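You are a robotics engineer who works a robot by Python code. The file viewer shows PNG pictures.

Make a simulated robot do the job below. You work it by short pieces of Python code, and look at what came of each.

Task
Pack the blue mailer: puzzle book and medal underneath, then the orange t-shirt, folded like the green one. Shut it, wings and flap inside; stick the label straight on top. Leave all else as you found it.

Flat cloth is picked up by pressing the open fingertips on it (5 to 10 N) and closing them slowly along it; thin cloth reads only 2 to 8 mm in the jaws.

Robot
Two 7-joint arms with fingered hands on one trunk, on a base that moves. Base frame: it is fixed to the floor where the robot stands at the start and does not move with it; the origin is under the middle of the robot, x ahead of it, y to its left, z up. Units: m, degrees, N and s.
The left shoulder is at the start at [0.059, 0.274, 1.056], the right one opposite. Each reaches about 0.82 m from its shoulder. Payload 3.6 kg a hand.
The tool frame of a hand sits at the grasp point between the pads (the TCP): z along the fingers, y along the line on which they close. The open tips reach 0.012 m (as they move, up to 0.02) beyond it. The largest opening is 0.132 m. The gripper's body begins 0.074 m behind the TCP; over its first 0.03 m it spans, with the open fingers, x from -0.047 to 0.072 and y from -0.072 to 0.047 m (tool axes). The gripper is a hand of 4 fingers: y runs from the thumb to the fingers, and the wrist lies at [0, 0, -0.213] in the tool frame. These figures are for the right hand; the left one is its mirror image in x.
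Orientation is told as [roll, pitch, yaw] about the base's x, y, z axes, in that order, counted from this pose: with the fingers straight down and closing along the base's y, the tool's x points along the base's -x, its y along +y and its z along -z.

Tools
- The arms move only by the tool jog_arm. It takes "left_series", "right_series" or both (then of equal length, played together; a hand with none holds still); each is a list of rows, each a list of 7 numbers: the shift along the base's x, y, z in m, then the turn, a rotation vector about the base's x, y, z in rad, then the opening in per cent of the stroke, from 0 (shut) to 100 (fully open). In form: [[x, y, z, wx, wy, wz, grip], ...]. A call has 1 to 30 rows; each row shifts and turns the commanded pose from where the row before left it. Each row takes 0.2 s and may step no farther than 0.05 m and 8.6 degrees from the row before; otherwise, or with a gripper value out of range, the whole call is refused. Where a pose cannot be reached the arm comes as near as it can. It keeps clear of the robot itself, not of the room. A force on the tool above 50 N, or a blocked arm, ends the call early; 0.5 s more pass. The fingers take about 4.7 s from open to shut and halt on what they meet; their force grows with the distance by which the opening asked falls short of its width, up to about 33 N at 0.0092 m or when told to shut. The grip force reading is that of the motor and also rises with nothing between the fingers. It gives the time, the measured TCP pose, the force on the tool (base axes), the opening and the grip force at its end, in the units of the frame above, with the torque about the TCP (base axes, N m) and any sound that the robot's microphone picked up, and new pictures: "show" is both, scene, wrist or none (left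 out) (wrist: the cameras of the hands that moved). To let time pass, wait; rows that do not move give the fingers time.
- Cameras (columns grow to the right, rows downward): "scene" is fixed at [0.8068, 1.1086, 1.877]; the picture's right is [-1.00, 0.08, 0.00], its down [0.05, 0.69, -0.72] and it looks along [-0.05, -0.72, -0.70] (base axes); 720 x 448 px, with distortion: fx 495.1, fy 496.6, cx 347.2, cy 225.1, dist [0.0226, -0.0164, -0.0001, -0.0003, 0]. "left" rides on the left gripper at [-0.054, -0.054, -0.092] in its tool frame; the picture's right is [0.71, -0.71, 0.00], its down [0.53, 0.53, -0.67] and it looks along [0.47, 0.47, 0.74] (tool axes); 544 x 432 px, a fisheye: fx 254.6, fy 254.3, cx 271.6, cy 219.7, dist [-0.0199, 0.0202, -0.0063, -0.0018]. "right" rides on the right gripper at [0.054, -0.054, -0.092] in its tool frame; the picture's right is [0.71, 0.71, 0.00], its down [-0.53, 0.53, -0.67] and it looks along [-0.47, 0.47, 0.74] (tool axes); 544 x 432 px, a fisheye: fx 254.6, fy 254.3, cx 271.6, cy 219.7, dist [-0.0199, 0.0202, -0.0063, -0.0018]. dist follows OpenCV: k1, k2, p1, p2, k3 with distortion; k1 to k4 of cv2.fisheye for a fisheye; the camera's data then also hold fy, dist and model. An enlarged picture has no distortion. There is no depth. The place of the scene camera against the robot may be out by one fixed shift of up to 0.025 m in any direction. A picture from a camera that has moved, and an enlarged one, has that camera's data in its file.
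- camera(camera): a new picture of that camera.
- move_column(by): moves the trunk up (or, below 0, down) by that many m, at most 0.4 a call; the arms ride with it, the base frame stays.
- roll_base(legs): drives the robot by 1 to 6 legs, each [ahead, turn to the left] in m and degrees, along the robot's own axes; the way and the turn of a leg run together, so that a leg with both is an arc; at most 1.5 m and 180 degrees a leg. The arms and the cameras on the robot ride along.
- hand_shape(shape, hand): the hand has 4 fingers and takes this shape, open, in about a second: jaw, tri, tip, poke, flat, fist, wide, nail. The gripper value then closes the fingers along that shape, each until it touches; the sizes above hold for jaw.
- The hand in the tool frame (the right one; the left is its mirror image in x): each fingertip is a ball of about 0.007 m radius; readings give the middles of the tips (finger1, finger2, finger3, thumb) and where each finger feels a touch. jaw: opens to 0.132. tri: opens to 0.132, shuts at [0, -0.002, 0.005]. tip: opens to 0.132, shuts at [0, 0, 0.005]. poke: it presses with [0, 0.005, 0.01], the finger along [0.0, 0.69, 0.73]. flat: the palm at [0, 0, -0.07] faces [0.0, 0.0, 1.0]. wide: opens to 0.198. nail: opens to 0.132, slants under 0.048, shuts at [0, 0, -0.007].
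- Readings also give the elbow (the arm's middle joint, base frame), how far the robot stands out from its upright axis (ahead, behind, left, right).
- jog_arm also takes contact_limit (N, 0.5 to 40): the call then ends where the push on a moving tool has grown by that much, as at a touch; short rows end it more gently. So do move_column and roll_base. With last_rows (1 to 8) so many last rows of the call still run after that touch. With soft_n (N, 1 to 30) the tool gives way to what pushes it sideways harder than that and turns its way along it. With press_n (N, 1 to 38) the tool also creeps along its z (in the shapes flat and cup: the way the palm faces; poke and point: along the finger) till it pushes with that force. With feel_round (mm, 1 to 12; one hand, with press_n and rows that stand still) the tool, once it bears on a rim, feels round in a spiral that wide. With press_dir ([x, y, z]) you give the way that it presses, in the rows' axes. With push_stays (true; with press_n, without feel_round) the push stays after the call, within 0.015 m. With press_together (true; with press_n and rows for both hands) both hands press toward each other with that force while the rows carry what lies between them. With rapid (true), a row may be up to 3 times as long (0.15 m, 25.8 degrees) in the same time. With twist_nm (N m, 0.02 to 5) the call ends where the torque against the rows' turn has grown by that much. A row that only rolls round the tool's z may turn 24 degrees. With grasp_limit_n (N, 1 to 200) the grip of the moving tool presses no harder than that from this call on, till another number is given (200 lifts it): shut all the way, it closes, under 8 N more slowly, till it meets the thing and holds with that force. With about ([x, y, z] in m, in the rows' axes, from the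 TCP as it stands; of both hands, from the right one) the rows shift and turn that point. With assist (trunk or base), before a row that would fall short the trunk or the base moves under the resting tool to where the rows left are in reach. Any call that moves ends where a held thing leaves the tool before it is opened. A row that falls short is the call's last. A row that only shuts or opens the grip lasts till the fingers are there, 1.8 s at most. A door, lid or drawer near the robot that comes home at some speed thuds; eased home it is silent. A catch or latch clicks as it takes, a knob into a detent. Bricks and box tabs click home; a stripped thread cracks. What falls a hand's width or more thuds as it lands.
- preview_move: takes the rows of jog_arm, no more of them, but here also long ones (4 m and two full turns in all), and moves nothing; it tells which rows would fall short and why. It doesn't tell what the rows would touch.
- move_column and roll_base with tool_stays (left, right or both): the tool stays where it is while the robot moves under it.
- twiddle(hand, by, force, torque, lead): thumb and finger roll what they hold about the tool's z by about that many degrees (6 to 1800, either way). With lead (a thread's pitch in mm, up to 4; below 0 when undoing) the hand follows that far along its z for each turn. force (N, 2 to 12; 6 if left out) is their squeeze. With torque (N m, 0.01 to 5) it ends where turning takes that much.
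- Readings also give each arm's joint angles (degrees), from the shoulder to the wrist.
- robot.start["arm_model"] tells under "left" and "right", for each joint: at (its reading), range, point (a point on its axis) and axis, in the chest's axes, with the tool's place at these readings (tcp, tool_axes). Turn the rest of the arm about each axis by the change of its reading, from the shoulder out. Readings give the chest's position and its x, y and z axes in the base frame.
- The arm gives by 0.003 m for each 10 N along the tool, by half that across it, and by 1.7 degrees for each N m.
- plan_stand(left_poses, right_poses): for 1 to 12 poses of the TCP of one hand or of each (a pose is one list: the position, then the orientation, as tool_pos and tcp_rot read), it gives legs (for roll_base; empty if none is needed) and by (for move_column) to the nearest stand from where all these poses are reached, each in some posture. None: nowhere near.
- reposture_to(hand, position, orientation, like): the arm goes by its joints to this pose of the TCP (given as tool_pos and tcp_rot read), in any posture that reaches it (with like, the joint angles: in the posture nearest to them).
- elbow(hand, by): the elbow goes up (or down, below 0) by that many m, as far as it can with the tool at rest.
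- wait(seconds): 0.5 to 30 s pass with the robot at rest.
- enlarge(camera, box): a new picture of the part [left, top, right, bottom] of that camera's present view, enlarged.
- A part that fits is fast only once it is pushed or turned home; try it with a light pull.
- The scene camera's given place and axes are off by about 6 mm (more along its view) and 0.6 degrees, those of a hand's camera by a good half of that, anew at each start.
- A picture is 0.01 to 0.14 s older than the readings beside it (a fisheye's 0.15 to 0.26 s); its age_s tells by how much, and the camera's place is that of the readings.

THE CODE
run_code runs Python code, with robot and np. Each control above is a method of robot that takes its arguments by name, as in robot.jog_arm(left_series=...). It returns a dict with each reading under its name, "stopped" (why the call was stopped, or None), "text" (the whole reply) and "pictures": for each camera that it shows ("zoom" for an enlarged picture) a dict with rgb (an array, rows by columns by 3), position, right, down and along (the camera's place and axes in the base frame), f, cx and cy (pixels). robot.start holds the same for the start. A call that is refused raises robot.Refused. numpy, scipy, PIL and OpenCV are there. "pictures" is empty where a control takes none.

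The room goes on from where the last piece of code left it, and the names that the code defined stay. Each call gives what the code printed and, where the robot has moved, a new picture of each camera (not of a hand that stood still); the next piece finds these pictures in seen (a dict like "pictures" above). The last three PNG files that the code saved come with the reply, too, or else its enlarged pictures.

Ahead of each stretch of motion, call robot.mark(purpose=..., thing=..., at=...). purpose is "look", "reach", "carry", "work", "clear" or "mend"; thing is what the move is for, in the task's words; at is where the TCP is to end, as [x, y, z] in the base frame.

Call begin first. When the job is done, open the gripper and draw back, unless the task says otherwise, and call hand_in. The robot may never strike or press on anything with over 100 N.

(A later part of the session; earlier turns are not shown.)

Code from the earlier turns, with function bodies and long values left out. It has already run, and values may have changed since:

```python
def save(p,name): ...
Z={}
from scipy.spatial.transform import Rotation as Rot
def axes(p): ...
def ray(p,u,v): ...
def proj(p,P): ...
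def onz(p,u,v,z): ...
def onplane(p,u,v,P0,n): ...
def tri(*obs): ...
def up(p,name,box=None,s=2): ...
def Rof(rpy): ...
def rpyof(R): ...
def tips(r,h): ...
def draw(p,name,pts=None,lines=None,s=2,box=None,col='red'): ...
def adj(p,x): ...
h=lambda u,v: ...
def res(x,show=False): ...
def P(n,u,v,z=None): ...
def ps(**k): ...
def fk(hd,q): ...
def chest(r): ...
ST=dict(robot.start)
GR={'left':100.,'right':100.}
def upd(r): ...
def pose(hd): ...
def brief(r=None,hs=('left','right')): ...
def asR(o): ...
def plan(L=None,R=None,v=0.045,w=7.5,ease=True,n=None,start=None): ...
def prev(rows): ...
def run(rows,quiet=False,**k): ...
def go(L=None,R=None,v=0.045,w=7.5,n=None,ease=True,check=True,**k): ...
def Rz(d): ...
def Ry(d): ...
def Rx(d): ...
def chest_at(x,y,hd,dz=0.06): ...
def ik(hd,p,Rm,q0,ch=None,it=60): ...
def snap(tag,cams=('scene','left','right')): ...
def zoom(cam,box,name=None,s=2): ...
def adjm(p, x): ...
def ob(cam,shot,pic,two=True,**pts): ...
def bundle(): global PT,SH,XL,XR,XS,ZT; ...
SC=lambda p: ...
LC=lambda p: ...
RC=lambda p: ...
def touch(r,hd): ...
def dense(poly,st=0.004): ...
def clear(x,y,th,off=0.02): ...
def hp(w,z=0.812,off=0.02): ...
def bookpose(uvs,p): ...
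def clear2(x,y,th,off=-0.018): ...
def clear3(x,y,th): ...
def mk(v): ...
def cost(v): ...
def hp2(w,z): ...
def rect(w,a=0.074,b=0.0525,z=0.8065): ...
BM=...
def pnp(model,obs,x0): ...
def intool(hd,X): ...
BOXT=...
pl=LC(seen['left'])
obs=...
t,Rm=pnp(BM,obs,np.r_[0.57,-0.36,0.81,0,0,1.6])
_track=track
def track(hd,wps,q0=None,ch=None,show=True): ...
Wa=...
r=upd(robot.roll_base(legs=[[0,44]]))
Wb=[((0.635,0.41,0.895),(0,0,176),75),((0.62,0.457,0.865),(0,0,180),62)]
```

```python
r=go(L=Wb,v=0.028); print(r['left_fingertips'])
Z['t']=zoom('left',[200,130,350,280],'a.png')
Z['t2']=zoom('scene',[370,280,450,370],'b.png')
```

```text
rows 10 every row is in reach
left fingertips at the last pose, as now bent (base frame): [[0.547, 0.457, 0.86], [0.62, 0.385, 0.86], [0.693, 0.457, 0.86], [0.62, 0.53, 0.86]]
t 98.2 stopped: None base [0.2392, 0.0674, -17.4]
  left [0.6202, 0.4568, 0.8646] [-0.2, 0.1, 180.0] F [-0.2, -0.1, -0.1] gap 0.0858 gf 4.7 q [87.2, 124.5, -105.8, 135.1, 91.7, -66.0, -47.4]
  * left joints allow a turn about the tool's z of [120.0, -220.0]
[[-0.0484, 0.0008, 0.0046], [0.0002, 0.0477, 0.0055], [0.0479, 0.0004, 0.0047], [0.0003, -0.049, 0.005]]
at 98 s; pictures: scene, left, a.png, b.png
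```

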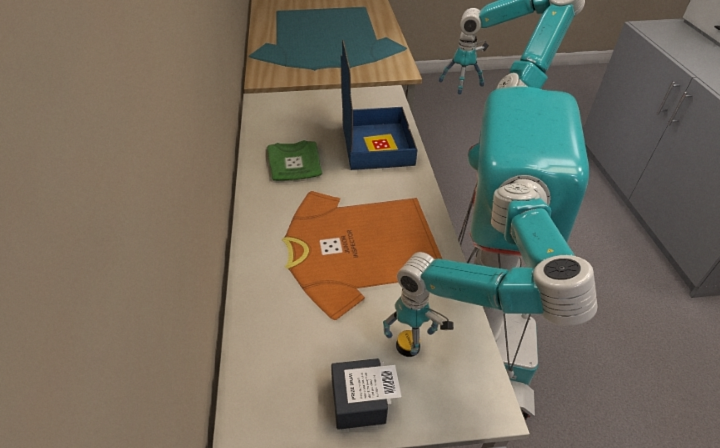

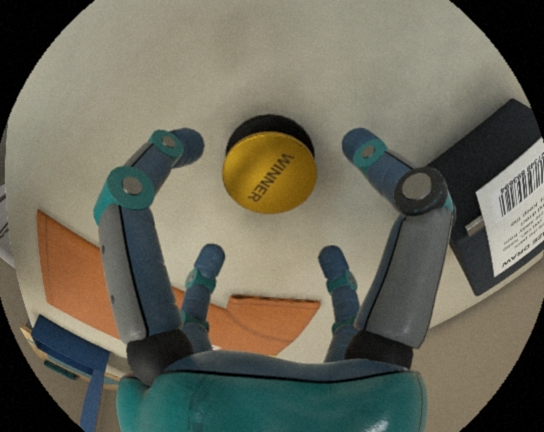

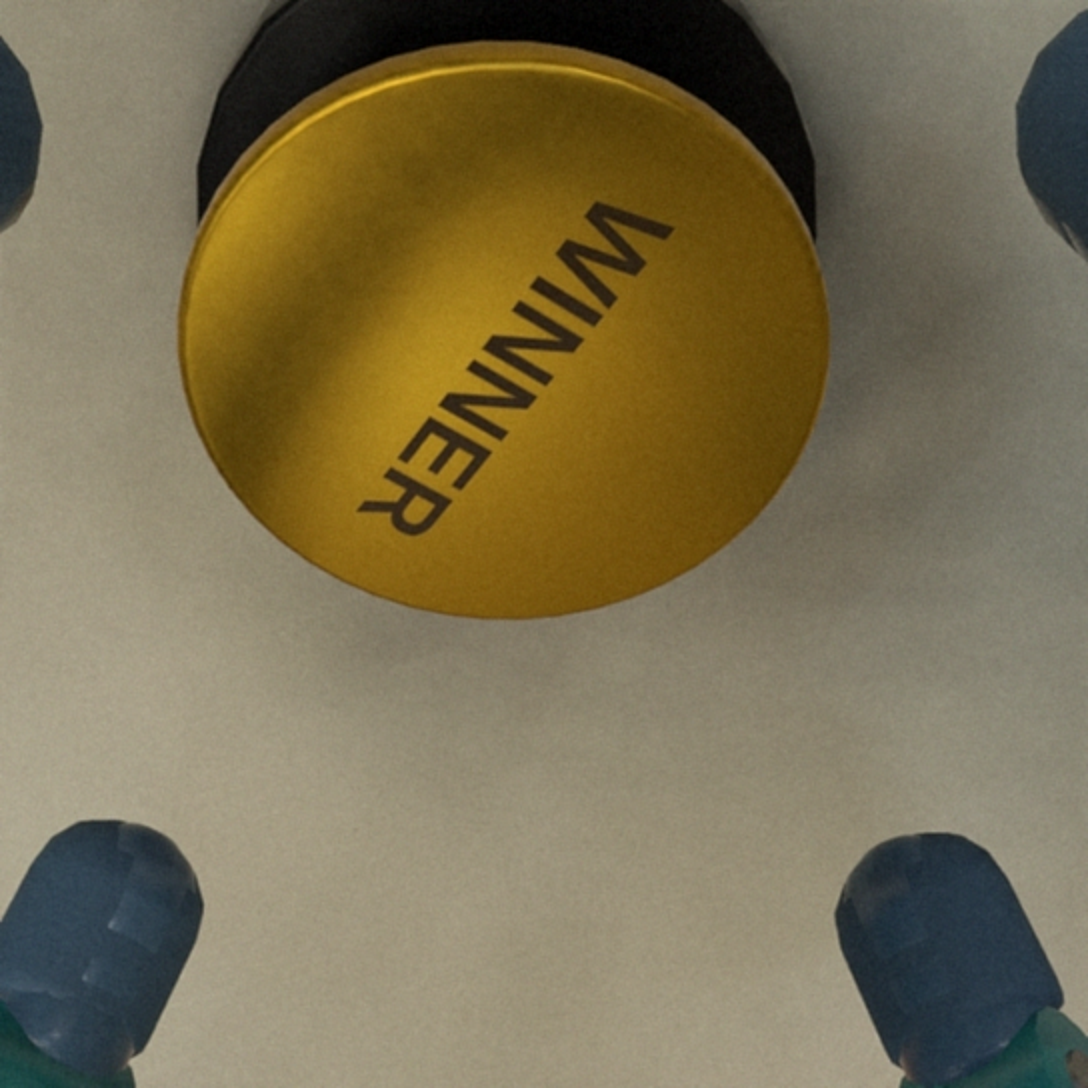

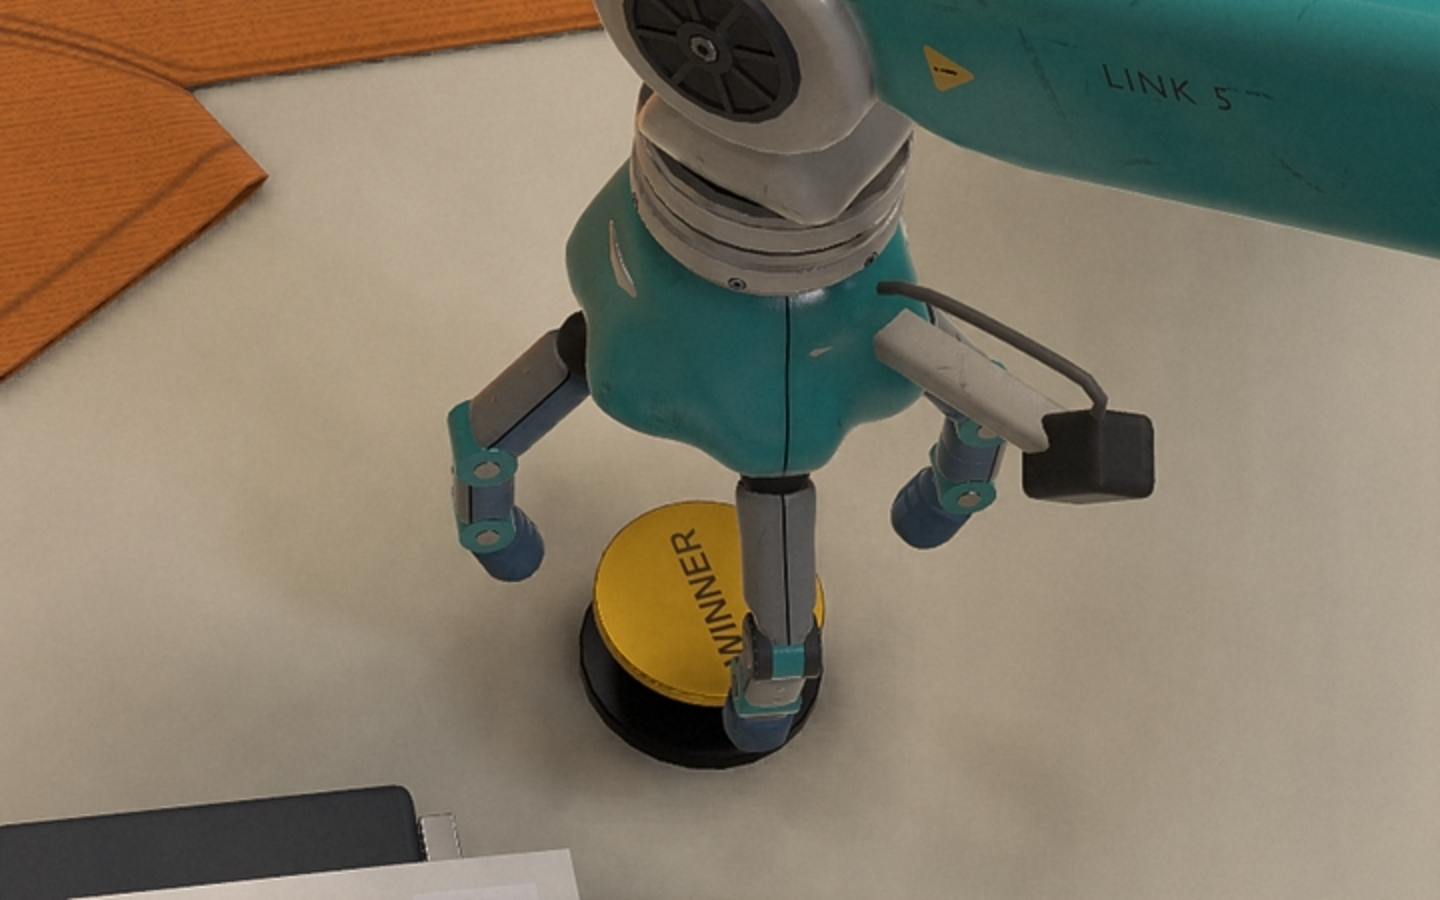

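```python
def circ(Q):
    A=np.c_[2*Q[:,:2],np.ones(len(Q))]; s=np.linalg.lstsq(A,(Q[:,:2]**2).sum(1),rcond=None)[0]; return s[:2],2*np.sqrt(s[2]+s[:2]@s[:2])
pl=LC(Z['t']); uvs=[(182,350),(240,505),(360,590),(510,618),(680,578),(790,470),(828,340),(770,190),(650,88),(510,60),(360,86),(240,190)]
for z in(0.824,0.828,0.832): print(z,circ(np.array([onz(pl,*h(*uv),z) for uv in uvs])))
ps_=SC(Z['t2']); print('scene',circ(np.array([onz(ps_,*h(*uv),0.829) for uv in [(595,590),(620,530),(705,501),(825,605),(650,675),(700,697)]])))
print(tri((pl,*h(672,224)),(ps_,*h(700,642))),tri((pl,*h(357,510)),(ps_,*h(699,528))))
print(tips(ST,'left')); print([onz(ps_,*h(*uv),0.8598) for uv in [(515,553),(757,724),(920,520)]])
```

```text
0.824 (array([0.6231, 0.4519]), np.float64(0.058286953775312664))
0.828 (array([0.6213, 0.4537]), np.float64(0.05651884284013318))
0.832 (array([0.6195, 0.4556]), np.float64(0.054750731904963254))
scene (array([0.6188, 0.4556]), np.float64(0.0550611850131054))
(array([0.6222, 0.4711, 0.8288]), [0.0032, 0.0032]) (array([0.6191, 0.4381, 0.8338]), [0.0009, 0.0009])
[[0.5718 0.456  0.8599]
 [0.6204 0.4091 0.8589]
 [0.6681 0.4564 0.86  ]
 [0.6205 0.5058 0.8598]]
[array([0.6685, 0.4594, 0.8598]), array([0.6196, 0.5093, 0.8598]), array([0.5716, 0.4581, 0.8598])]
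at 98 s; pictures: none, as the robot has not moved
```

```python
r=go(L=[((0.620,0.4545,0.8313),(0,0,180),54)],n=5,check=False,quiet=True)
r=run({'left_series':[[0,0,0,0,0,0,g] for g in(51,48,45,42,39,36,34,34,34)]},grasp_limit_n=5); print(r['left_fingertips'])
Z['t2']=zoom('scene',[380,305,440,365],'a.png')
```

```text
t 101.9 stopped: None base [0.2391, 0.0674, -17.4]
  left [0.62, 0.455, 0.8313] [0.3, -0.1, 179.9] F [-0.4, 0.2, 0.0] gap 0.0542 gf 4.6 q [83.4, 120.6, -109.6, 133.9, 87.5, -58.9, -45.2]
  * left_mean force [-0.34, 0.16, 0.0]
  * left_touch [[-0.0278, -0.0004, 0.0047], [0.0001, 0.0262, 0.004], [0.0283, 0.0002, 0.0028], [-0.0005, -0.0281, 0.0027]]
  * right_mean force [0.22, -0.26, -0.07]
  * left joints allow a turn about the tool's z of [120.0, -210.0]
[[-0.0319, 0.0001, 0.0049], [-0.0004, 0.0325, 0.0047], [0.0321, 0.0002, 0.0053], [-0.0003, -0.0329, 0.0047]]
at 102 s; pictures: scene, left, a.png
```

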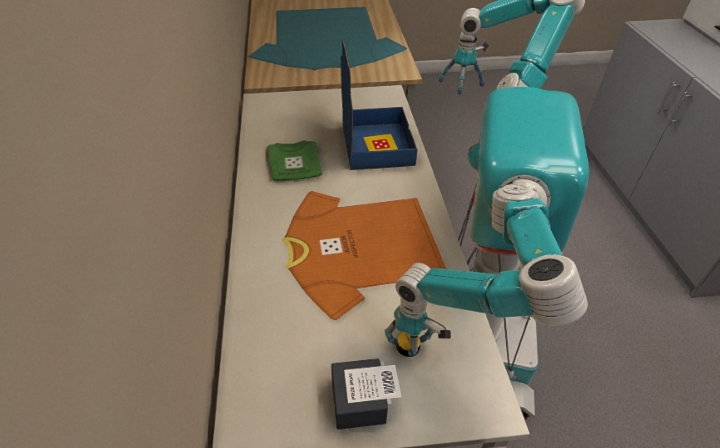

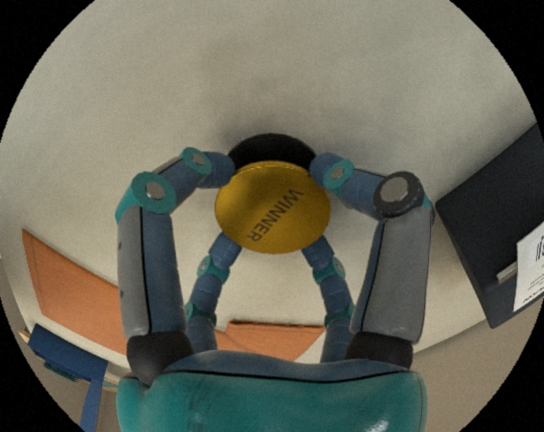

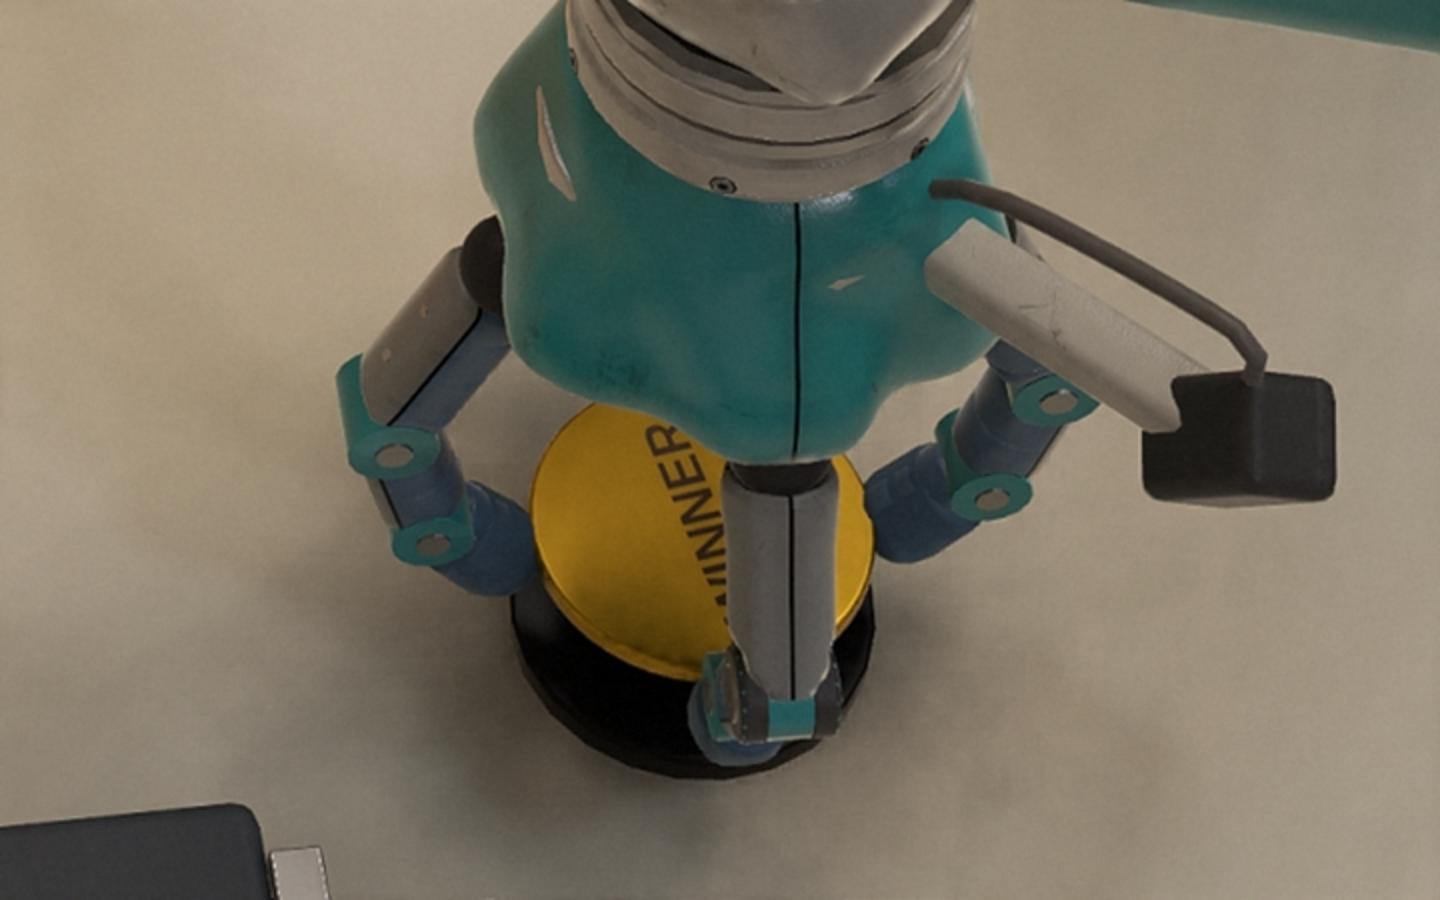

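```python
robot.mark(purpose='carry',thing='medal',at=[0.575,-0.365,0.824])
r=go(L=[((0.620,0.4545,0.85),(0,0,180),34),((0.628,0.41,0.89),(0,0,175)),((0.64,0.25,0.925),(0,0,160))],v=0.025)
print(r['left_fingertips'])
```

```text
rows 12 every row is in reach
left fingertips at the last pose, as now bent (base frame): [[0.61, 0.26, 0.92], [0.629, 0.219, 0.92], [0.67, 0.239, 0.92], [0.651, 0.28, 0.92]]
t 104.8 stopped: None base [0.2391, 0.0674, -17.4]
  left [0.6392, 0.249, 0.9252] [0.2, -0.1, 160.1] F [-0.5, 0.3, -0.9] gap 0.0542 gf 4.5 q [99.7, 87.9, -92.7, 137.4, 101.1, -74.9, -25.5]
  * left_touch [[-0.0289, 0.0001, 0.0046], [0.0001, 0.027, 0.0055], [0.0275, 0.0006, 0.0038], [0.0004, -0.0286, 0.0033]]
  * left joints allow a turn about the tool's z of [140.0, -200.0]
[[-0.0319, 0.0001, 0.0049], [-0.0004, 0.0325, 0.0047], [0.0321, 0.0002, 0.0053], [-0.0003, -0.0329, 0.0047]]
at 105 s; pictures: scene, left
```

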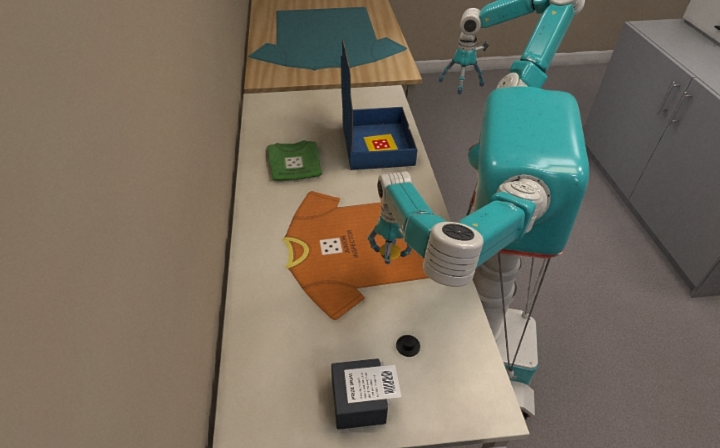

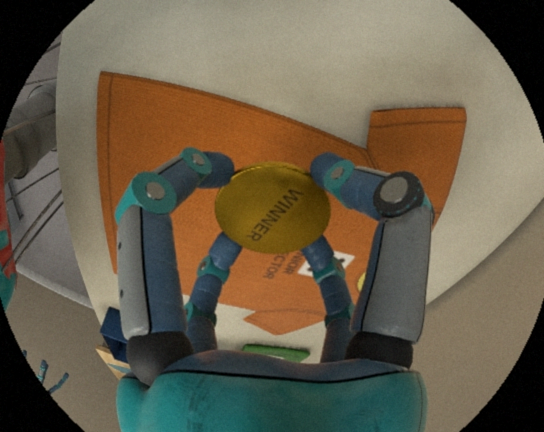

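```python
r=upd(robot.roll_base(legs=[[0,-40]])); brief(r,['left'])
W2=[((0.60,-0.15,0.93),(0,0,112),34),((0.575,-0.29,0.925),(0,0,105)),((0.572,-0.352,0.88),(0,0,105)),((0.572,-0.352,0.835),(0,0,105))]
track('left',W2)
r=go(L=W2,v=0.032)
r=go(L=[((0.572,-0.352,0.818),(0,0,105),34)],v=0.005,contact_limit=2.5,check=False)
```

```text
t 107.7 stopped: None base [0.2594, 0.0724, -57.5]
  left [0.6835, -0.0412, 0.925] [-0.2, 0.1, 119.9] F [-0.1, 0.1, -0.8] gap 0.0542 gf 5.4 q [99.8, 87.7, -92.5, 137.5, 100.8, -75.2, -25.1]
  * left_touch [[-0.0282, -0.0005, 0.0046], [-0.0005, 0.0266, 0.0048], [0.0281, 0.0001, 0.0034], [-0.0002, -0.0286, 0.0023]]
left [ 0.6  -0.15  0.93] [  0.   0. 112.] q [103.  60. -89. 123. 103. -75. -19.] err 0.0 elbow [0.79 0.06 1.21]
left [ 0.575 -0.29   0.925] [  0.   0. 105.] q [103.  37. -88.  88. 105. -79. -37.] err 0.0 elbow [ 0.73 -0.05  1.18]
left [ 0.572 -0.352  0.88 ] [  0.   0. 105.] q [ 99.  24. -90.  67. 104. -78. -47.] err 0.0001 elbow [ 0.68 -0.09  1.14]
left [ 0.572 -0.352  0.835] [  0.   0. 105.] q [ 95.  22. -92.  66. 101. -75. -47.] err 0.0 elbow [ 0.68 -0.09  1.12]
rows 15 every row is in reach
left fingertips at the last pose, as now bent (base frame): [[0.563, -0.321, 0.83], [0.541, -0.36, 0.83], [0.58, -0.383, 0.83], [0.603, -0.343, 0.83]]
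t 109.3 stopped: stopped in row 6 (left hand): the held thing left the tool; the commanded pose is now the measured one base [0.2594, 0.0724, -57.5]
  left [0.5969, -0.1622, 0.9298] [-0.2, 0.1, 111.6] F [-0.2, 0.3, 0.0] gap 0.0444 gf 0.0 q [103.3, 57.7, -89.0, 120.5, 103.1, -75.8, -19.5]
  * left joints allow a turn about the tool's z of [150.0, -230.0]
  * stopped in row 6 (left hand) the held thing left the tool; the commanded pose is now the measured one
t 114.0 stopped: stopped in row 21 (left hand): the force on the tool changed by as much as was asked; the commanded pose now lies on the row's line, as far along as the tool got base [0.2594, 0.0724, -57.5]
  left [0.5858, -0.2421, 0.8827] [0.1, -0.1, 109.0] F [0.0, 0.8, 0.1] gap 0.0451 gf 0.1 q [98.3, 43.4, -90.0, 101.6, 99.5, -74.6, -27.4]
  * left_touch [None, [0.0029, 0.0302, 0.0118], None, None]
  * left joints allow a turn about the tool's z of [140.0, -240.0]
  * stopped in row 21 (left hand) the force on the tool changed by as much as was asked; the commanded pose now lies on the row's line, as far along as the tool got
at 114 s; pictures: scene, right, left
```

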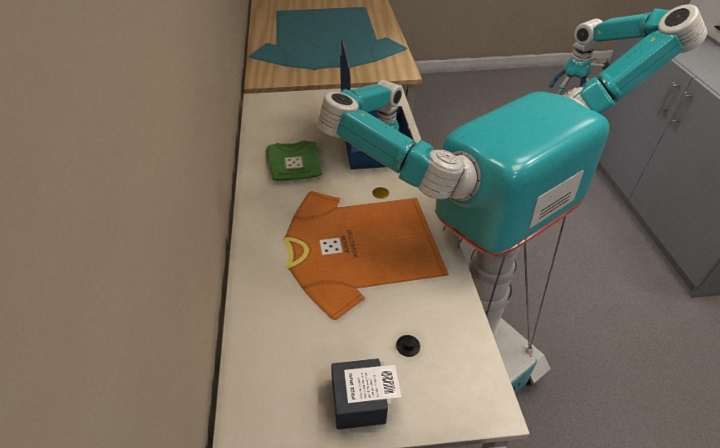

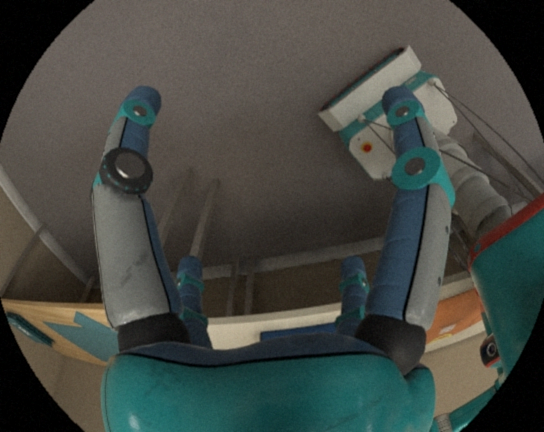

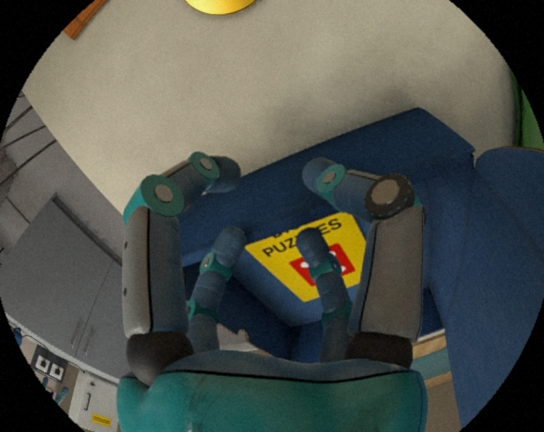

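```python
_go=go
def go(*a,ok=False,**k):
    r=_go(*a,**k)
    if r['stopped'] and not ok: raise RuntimeError('stopped: '+r['stopped'])
    return r
Z['t']=zoom('scene',[330,130,430,215]); draw(SC(Z['t']),'a.png',lines=[BOXT,BOXT-[0,0,0.07]])
Z['t2']=zoom('left',[160,0,290,60],'b.png')
Z['t3']=zoom('scene',[365,182,395,204],'c.png')
```

```text
at 114 s; pictures: a.png, b.png, c.png
```

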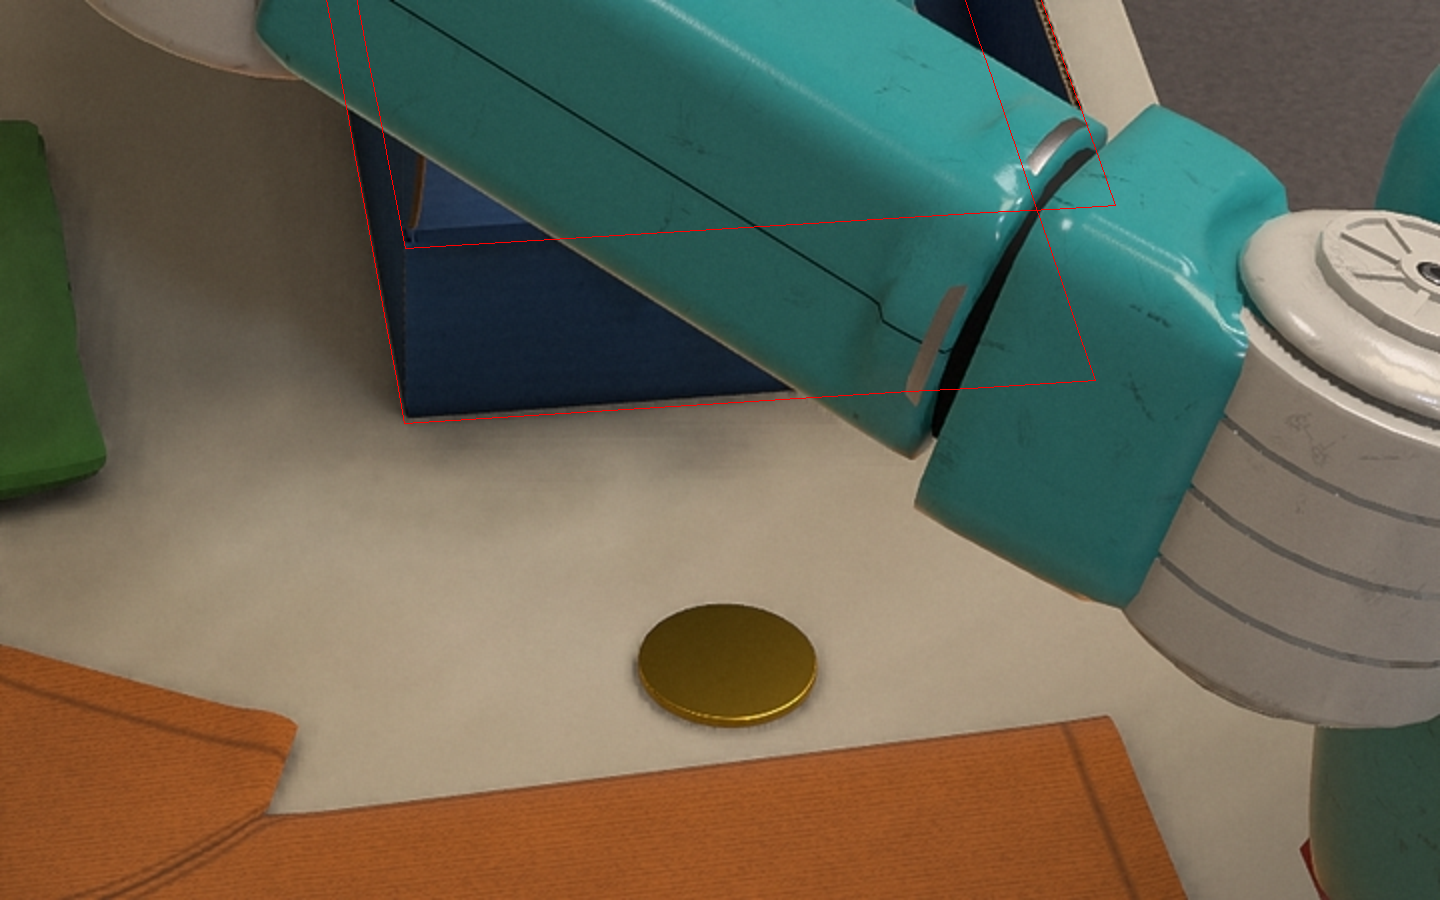

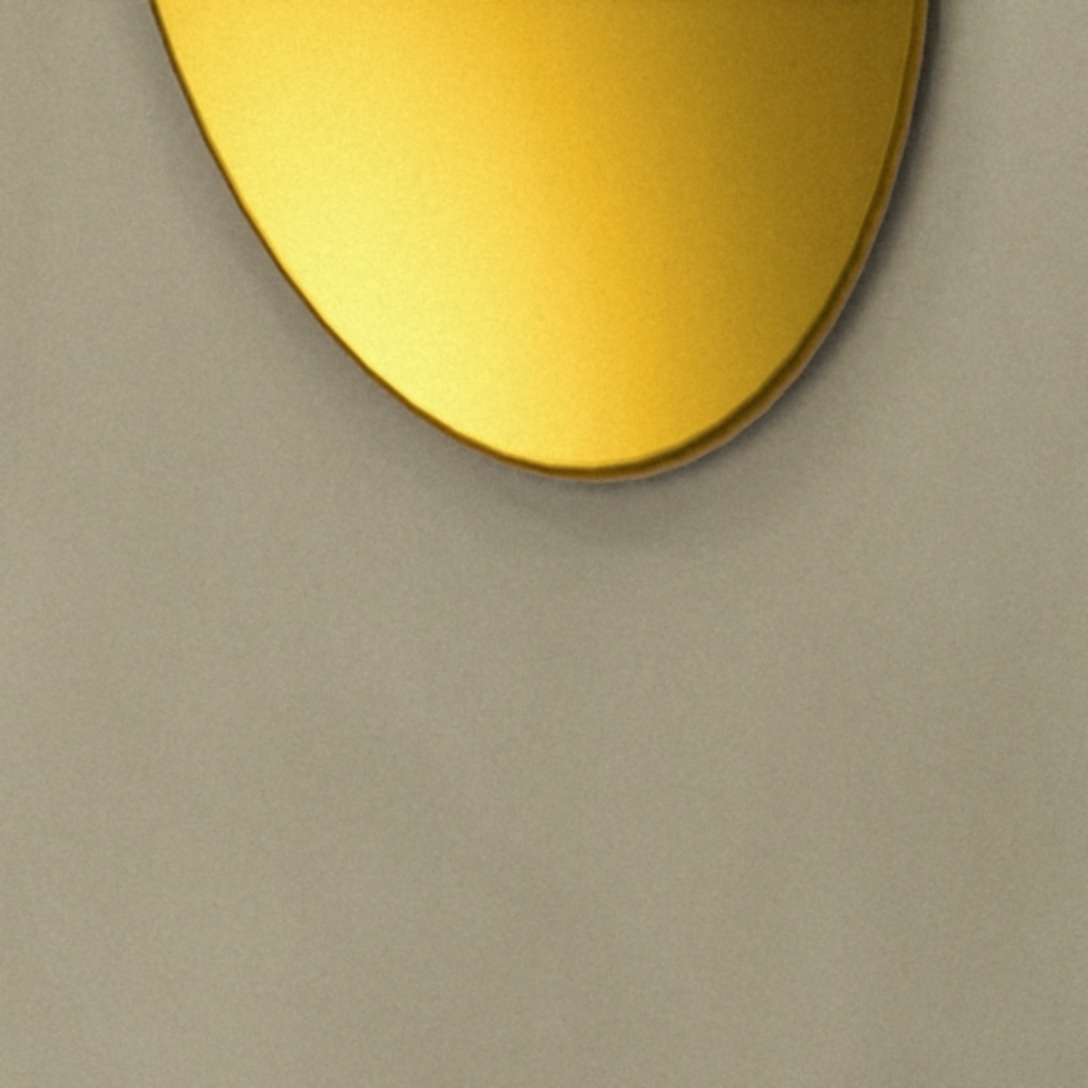

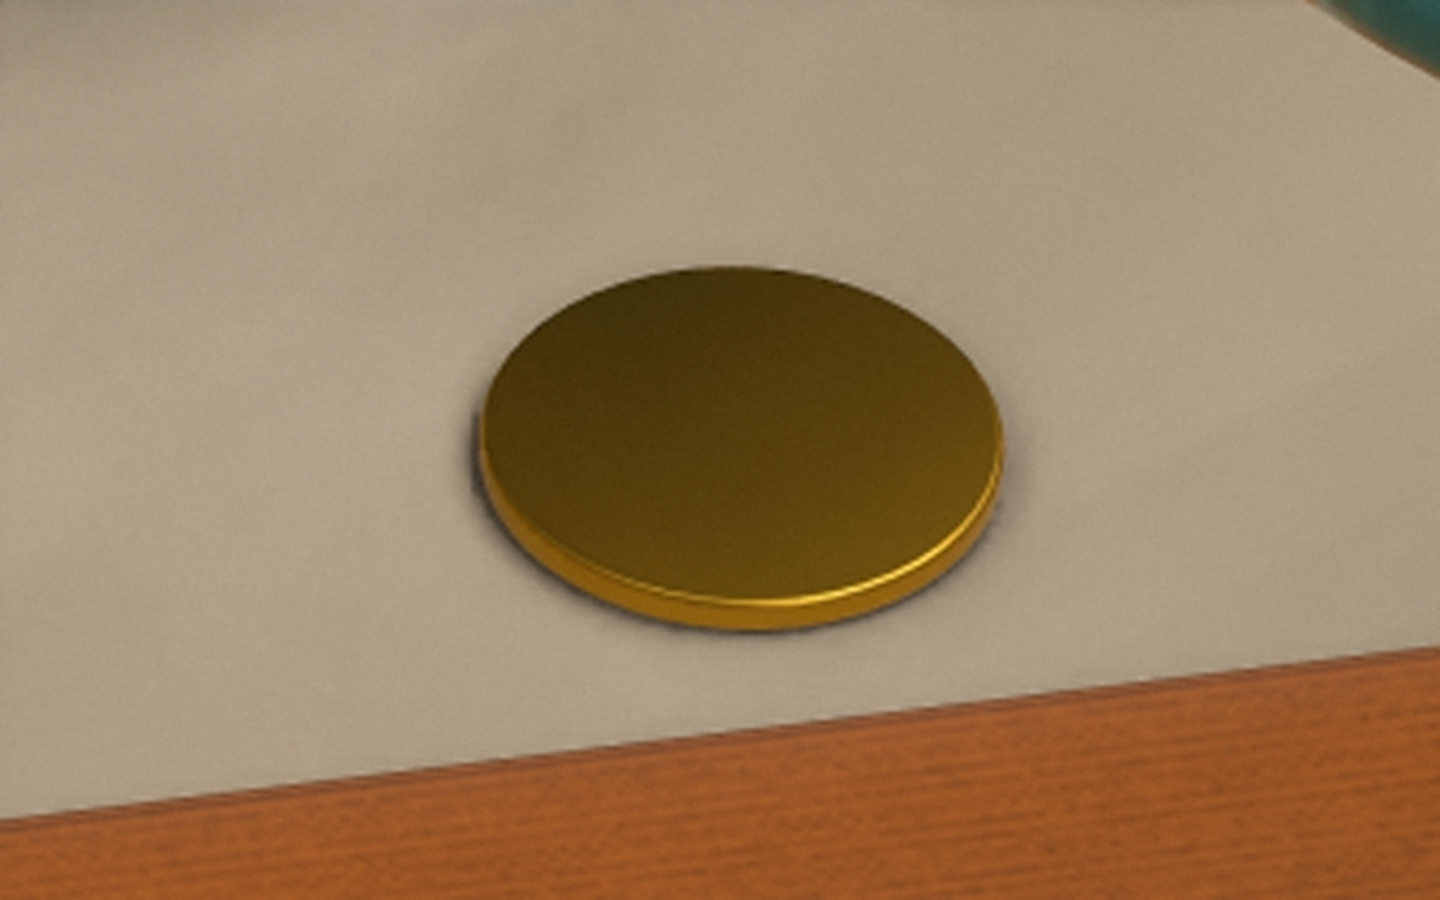

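```python
p=SC(Z['t3']); print(circ(np.array([onz(p,*h(*uv),0.808) for uv in [(483,430),(560,312),(735,267),(920,315),(1001,435),(930,550),(760,602),(570,555)]])))
p=LC(Z['t2']); print([circ(np.array([onz(p,*h(*uv),z) for uv in [(160,5),(245,215),(400,395),(590,466),(760,395),(865,230),(918,5)]])) for z in(0.806,0.81)])
robot.mark(purpose='mend',thing='medal',at=[0.613,-0.115,0.81])
r=go(L=[((0.59,-0.225,0.897),(0,0,106),34),((0.612,-0.12,0.87),(0,0,91))],v=0.03)
r=upd(robot.hand_shape(shape='nail',hand='left')); GR['left']=100; print(r['left_fingertips'])
r=go(L=[((0.613,-0.115,0.828),(0,0,90),49)],n=13,check=False,grasp_limit_n=200); print(r['left_fingertips'])
Z['t']=zoom('left',[170,110,380,300],'a.png')
```

```text
(array([ 0.6137, -0.1165]), np.float64(0.05447913761190061))
[(array([ 0.6104, -0.1198]), np.float64(0.05442204914195845)), (array([ 0.6106, -0.121 ]), np.float64(0.05312294916534109))]
rows 6 every row is in reach
left fingertips at the last pose, as now bent (base frame): [[0.612, -0.091, 0.865], [0.583, -0.12, 0.865], [0.612, -0.149, 0.866], [0.641, -0.119, 0.866]]
t 115.6 stopped: None base [0.2594, 0.0724, -57.6]
  left [0.6124, -0.1194, 0.8701] [-0.2, 0.1, 90.7] F [-0.2, 0.1, -0.1] gap 0.0451 gf 0.1 q [95.1, 62.5, -92.3, 129.2, 92.2, -71.5, -36.9]
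  * left joints allow a turn about the tool's z of [130.0, -210.0]
[[-0.0908, 0.0002, -0.0047], [0.0, 0.0697, 0.0061], [0.0879, 0.0003, -0.0036], [0.0007, -0.0699, 0.0064]]
t 119.6 stopped: None base [0.2594, 0.0724, -57.6]
  left [0.6138, -0.1149, 0.8282] [0.0, 0.0, 89.8] F [-0.2, 0.2, 0.2] gap 0.0651 gf 0.0 q [90.1, 60.6, -95.0, 128.6, 85.2, -68.8, -36.3]
  * left joints allow a turn about the tool's z of [130.0, -210.0]
[[-0.094, -0.0006, -0.0079], [0.0001, 0.0321, 0.0025], [0.0921, 0.0, -0.0057], [-0.0002, -0.0332, 0.0009]]
at 120 s; pictures: scene, left, a.png
```

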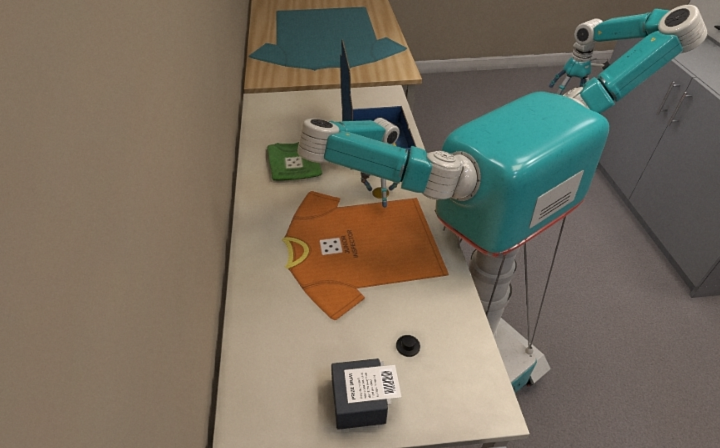

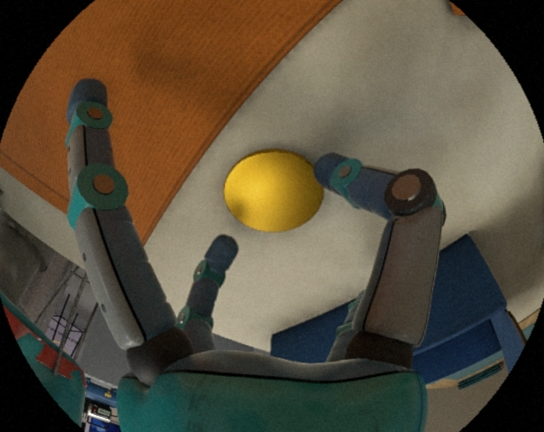

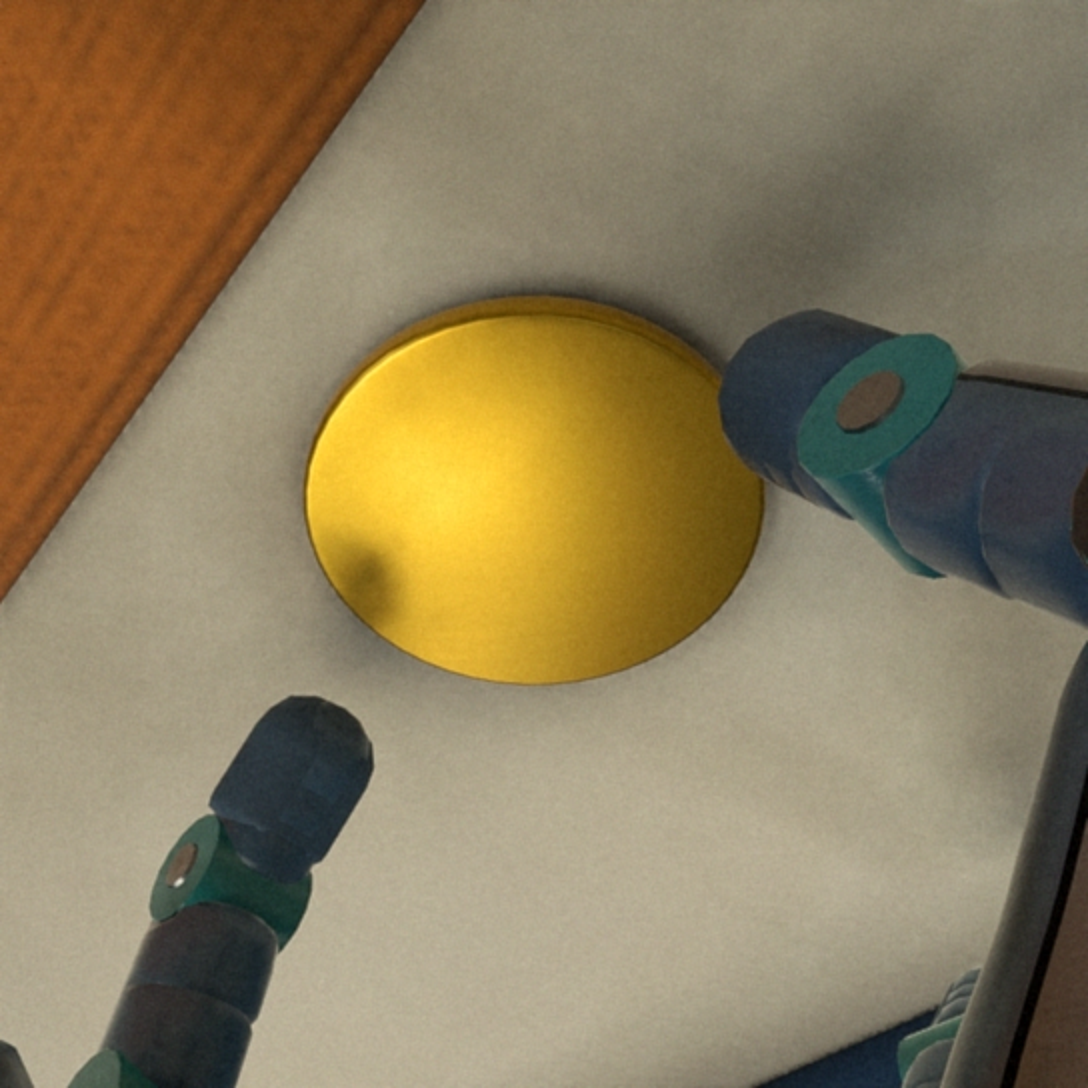

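```python
p=LC(Z['t']); uvs=[(307,490),(340,400),(440,325),(540,313),(650,340),(764,495),(735,590),(650,660),(535,684),(420,660),(340,590)]
for z in(0.804,0.806,0.808,0.81): print(z,circ(np.array([onz(p,*h(*uv),z) for uv in uvs])))
cm=circ(np.array([onz(p,*h(*uv),0.807) for uv in uvs]))[0]
r=go(L=[((cm[0],cm[1],0.818),(0,0,90),53)],n=3,check=False,quiet=True)
r=go(L=[((cm[0],cm[1],0.806),(0,0,90),53)],v=0.004,contact_limit=2,ok=True,check=False); print(tips(r,'left'),r['left_fingertips'])
```

```text
0.804 (array([ 0.6077, -0.1204]), np.float64(0.05672785654919669))
0.806 (array([ 0.6088, -0.1193]), np.float64(0.05574185236190974))
0.808 (array([ 0.6098, -0.1183]), np.float64(0.054755848174608115))
0.81 (array([ 0.6109, -0.1172]), np.float64(0.05376984398730961))
t 122.0 stopped: stopped in row 4 (left hand): the force on the tool changed by as much as was asked; the commanded pose now lies on the row's line, as far along as the tool got base [0.2594, 0.0724, -57.6]
  left [0.6086, -0.1192, 0.814] [0.1, 0.2, 90.1] F [-0.2, 0.1, 0.5] gap 0.07 gf 0.0 q [88.4, 58.5, -95.5, 127.4, 82.8, -68.0, -34.7]
  * left_touch [None, [0.001, 0.0428, 0.0128], None, None]
  * left joints allow a turn about the tool's z of [140.0, -210.0]
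  * stopped in row 4 (left hand) the force on the tool changed by as much as was asked; the commanded pose now lies on the row's line, as far along as the tool got
[[ 0.6082 -0.026   0.8197]
 [ 0.5668 -0.119   0.8106]
 [ 0.6082 -0.2094  0.818 ]
 [ 0.6504 -0.1198  0.8099]] [[-0.0932, 0.0002, -0.006], [-0.0003, 0.0418, 0.0035], [0.0902, 0.0006, -0.0037], [0.0007, -0.0418, 0.004]]
at 122 s; pictures: scene, left
```

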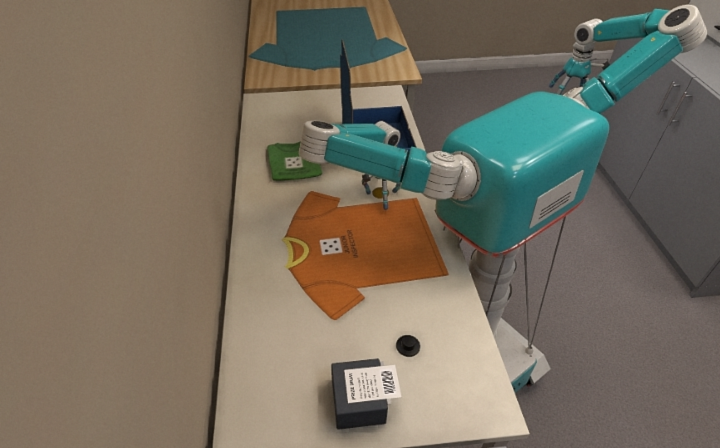

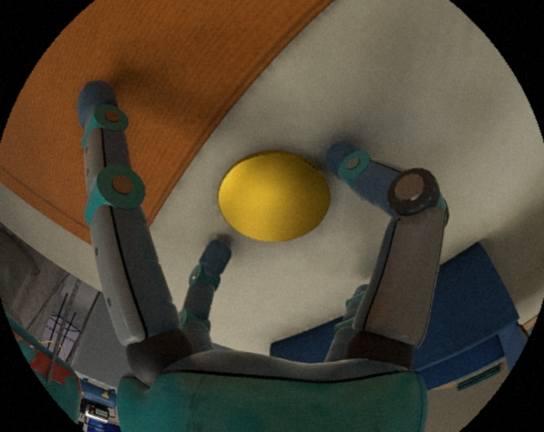

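```python
rows=[[0,0,0,0,0,0,g] for g in(53,53,50,50,50,47,47,47,47)]
r=run({'left_series':rows},press_n=3.5,grasp_limit_n=6); print(tips(r,'left'),r['left_fingertips'])
Z['t']=zoom('left',[190,130,360,290],'a.png')
```

```text
t 124.1 stopped: None base [0.2594, 0.0724, -57.6]
  left [0.6087, -0.1189, 0.8091] [0.1, 0.2, 90.1] F [0.2, -0.5, 2.9] gap 0.0609 gf 0.0 q [87.9, 58.3, -95.8, 127.3, 82.0, -67.7, -34.5]
  * left_mean force [-0.22, -0.02, 1.59]
  * left_touch [None, [0.0004, 0.0357, 0.007], None, [0.0019, -0.0386, 0.0083]]
  * right_mean force [-0.12, -0.08, -0.3]
  * left joints allow a turn about the tool's z of [140.0, -210.0]
[[ 0.6083 -0.0227  0.8178]
 [ 0.5725 -0.1192  0.8087]
 [ 0.6091 -0.213   0.8169]
 [ 0.6459 -0.1185  0.8089]] [[-0.0962, 0.0002, -0.009], [0.0002, 0.0362, 0.0005], [0.0941, -0.0002, -0.0075], [-0.0003, -0.0372, 0.0001]]
at 124 s; pictures: scene, left, a.png
```

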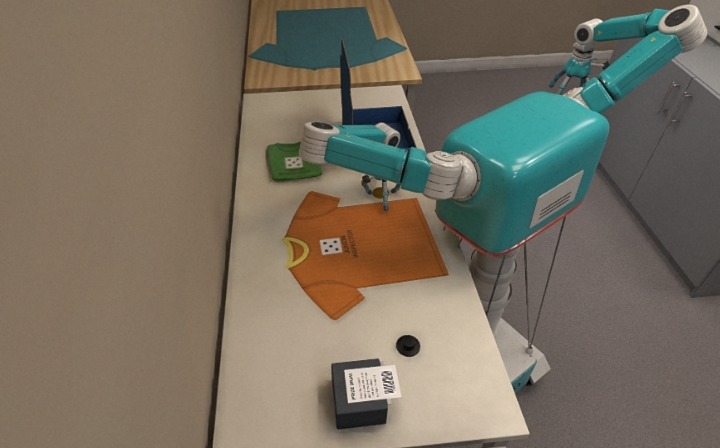

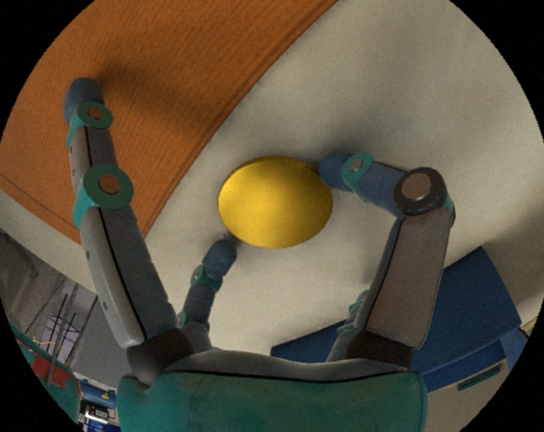

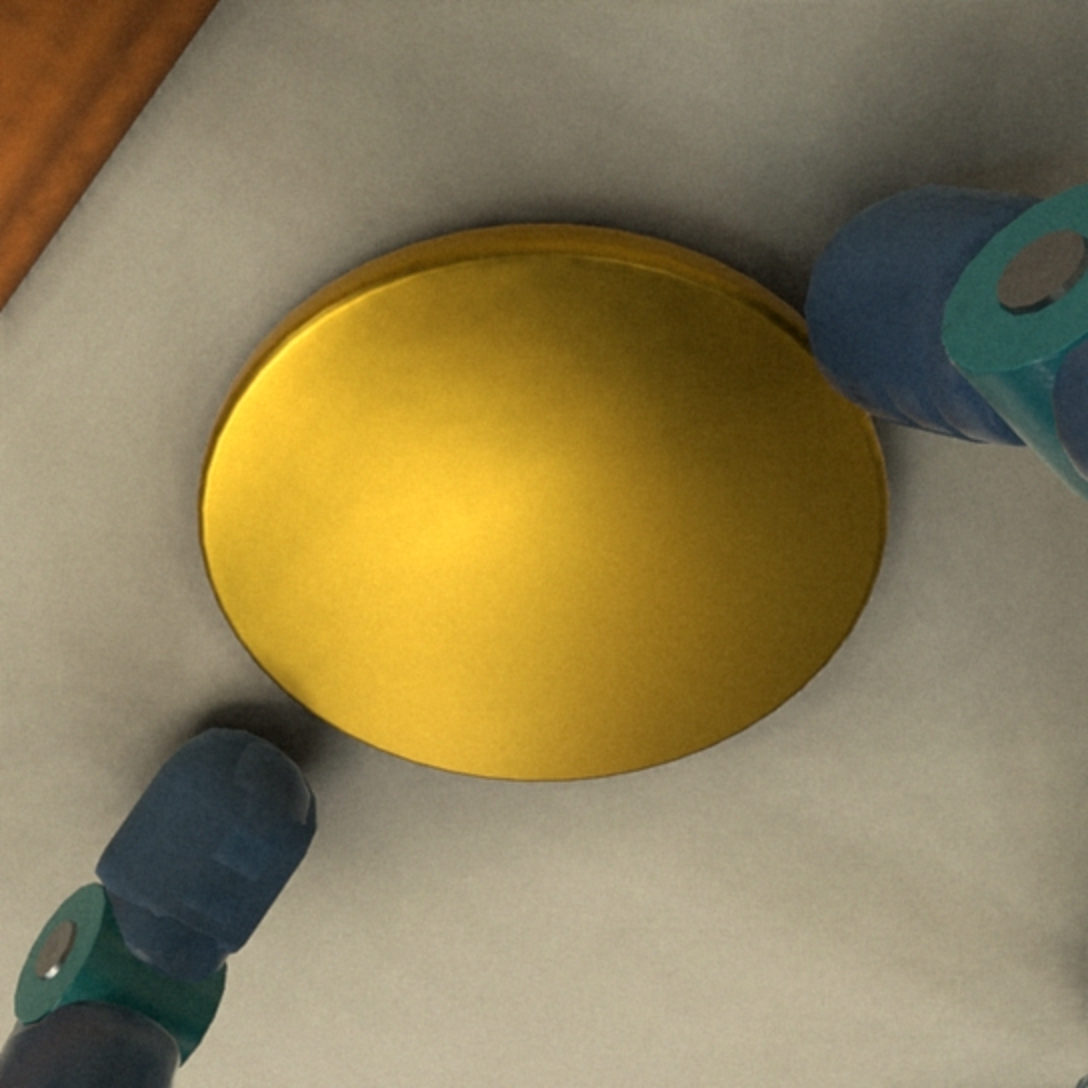

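```python
rows=[[0,0,dz,0,0,0,g] for dz,g in((-0.001,44.5),(-0.0005,44.5),(0,44.5),(-0.001,42),(-0.0005,42),(0,42),(0,42),(-0.001,39),(0,39),(0,39),(0,33),(0,33),(0,33))]
r=run({'left_series':rows},press_n=4,grasp_limit_n=6); print(tips(r,'left'),r['left_fingertips'])
Z['t']=zoom('left',[190,130,360,290],'a.png')
Z['t3']=zoom('scene',[358,176,404,206],'b.png')
```

```text
t 127.3 stopped: None base [0.2594, 0.0724, -57.5]
  left [0.609, -0.1192, 0.805] [0.1, 0.1, 90.2] F [-0.3, 0.0, 4.8] gap 0.0504 gf 6.5 q [87.4, 57.9, -96.0, 126.8, 81.6, -67.5, -34.6]
  * left_mean force [0.05, 0.26, 3.34]
  * left_touch [None, [0.0028, 0.0273, 0.001], [0.088, -0.0002, 0.0031], [-0.0028, -0.0285, 0.001]]
  * right_mean force [-0.1, -0.08, -0.23]
  * left joints allow a turn about the tool's z of [140.0, -210.0]
[[ 0.6092 -0.0294  0.8091]
 [ 0.5784 -0.1199  0.8111]
 [ 0.6091 -0.2072  0.8072]
 [ 0.6403 -0.1193  0.8093]] [[-0.0898, -0.0005, -0.0043], [0.0006, 0.0306, -0.006], [0.088, 0.0002, -0.002], [0.0002, -0.0313, -0.0044]]
at 127 s; pictures: scene, left, a.png, b.png
```

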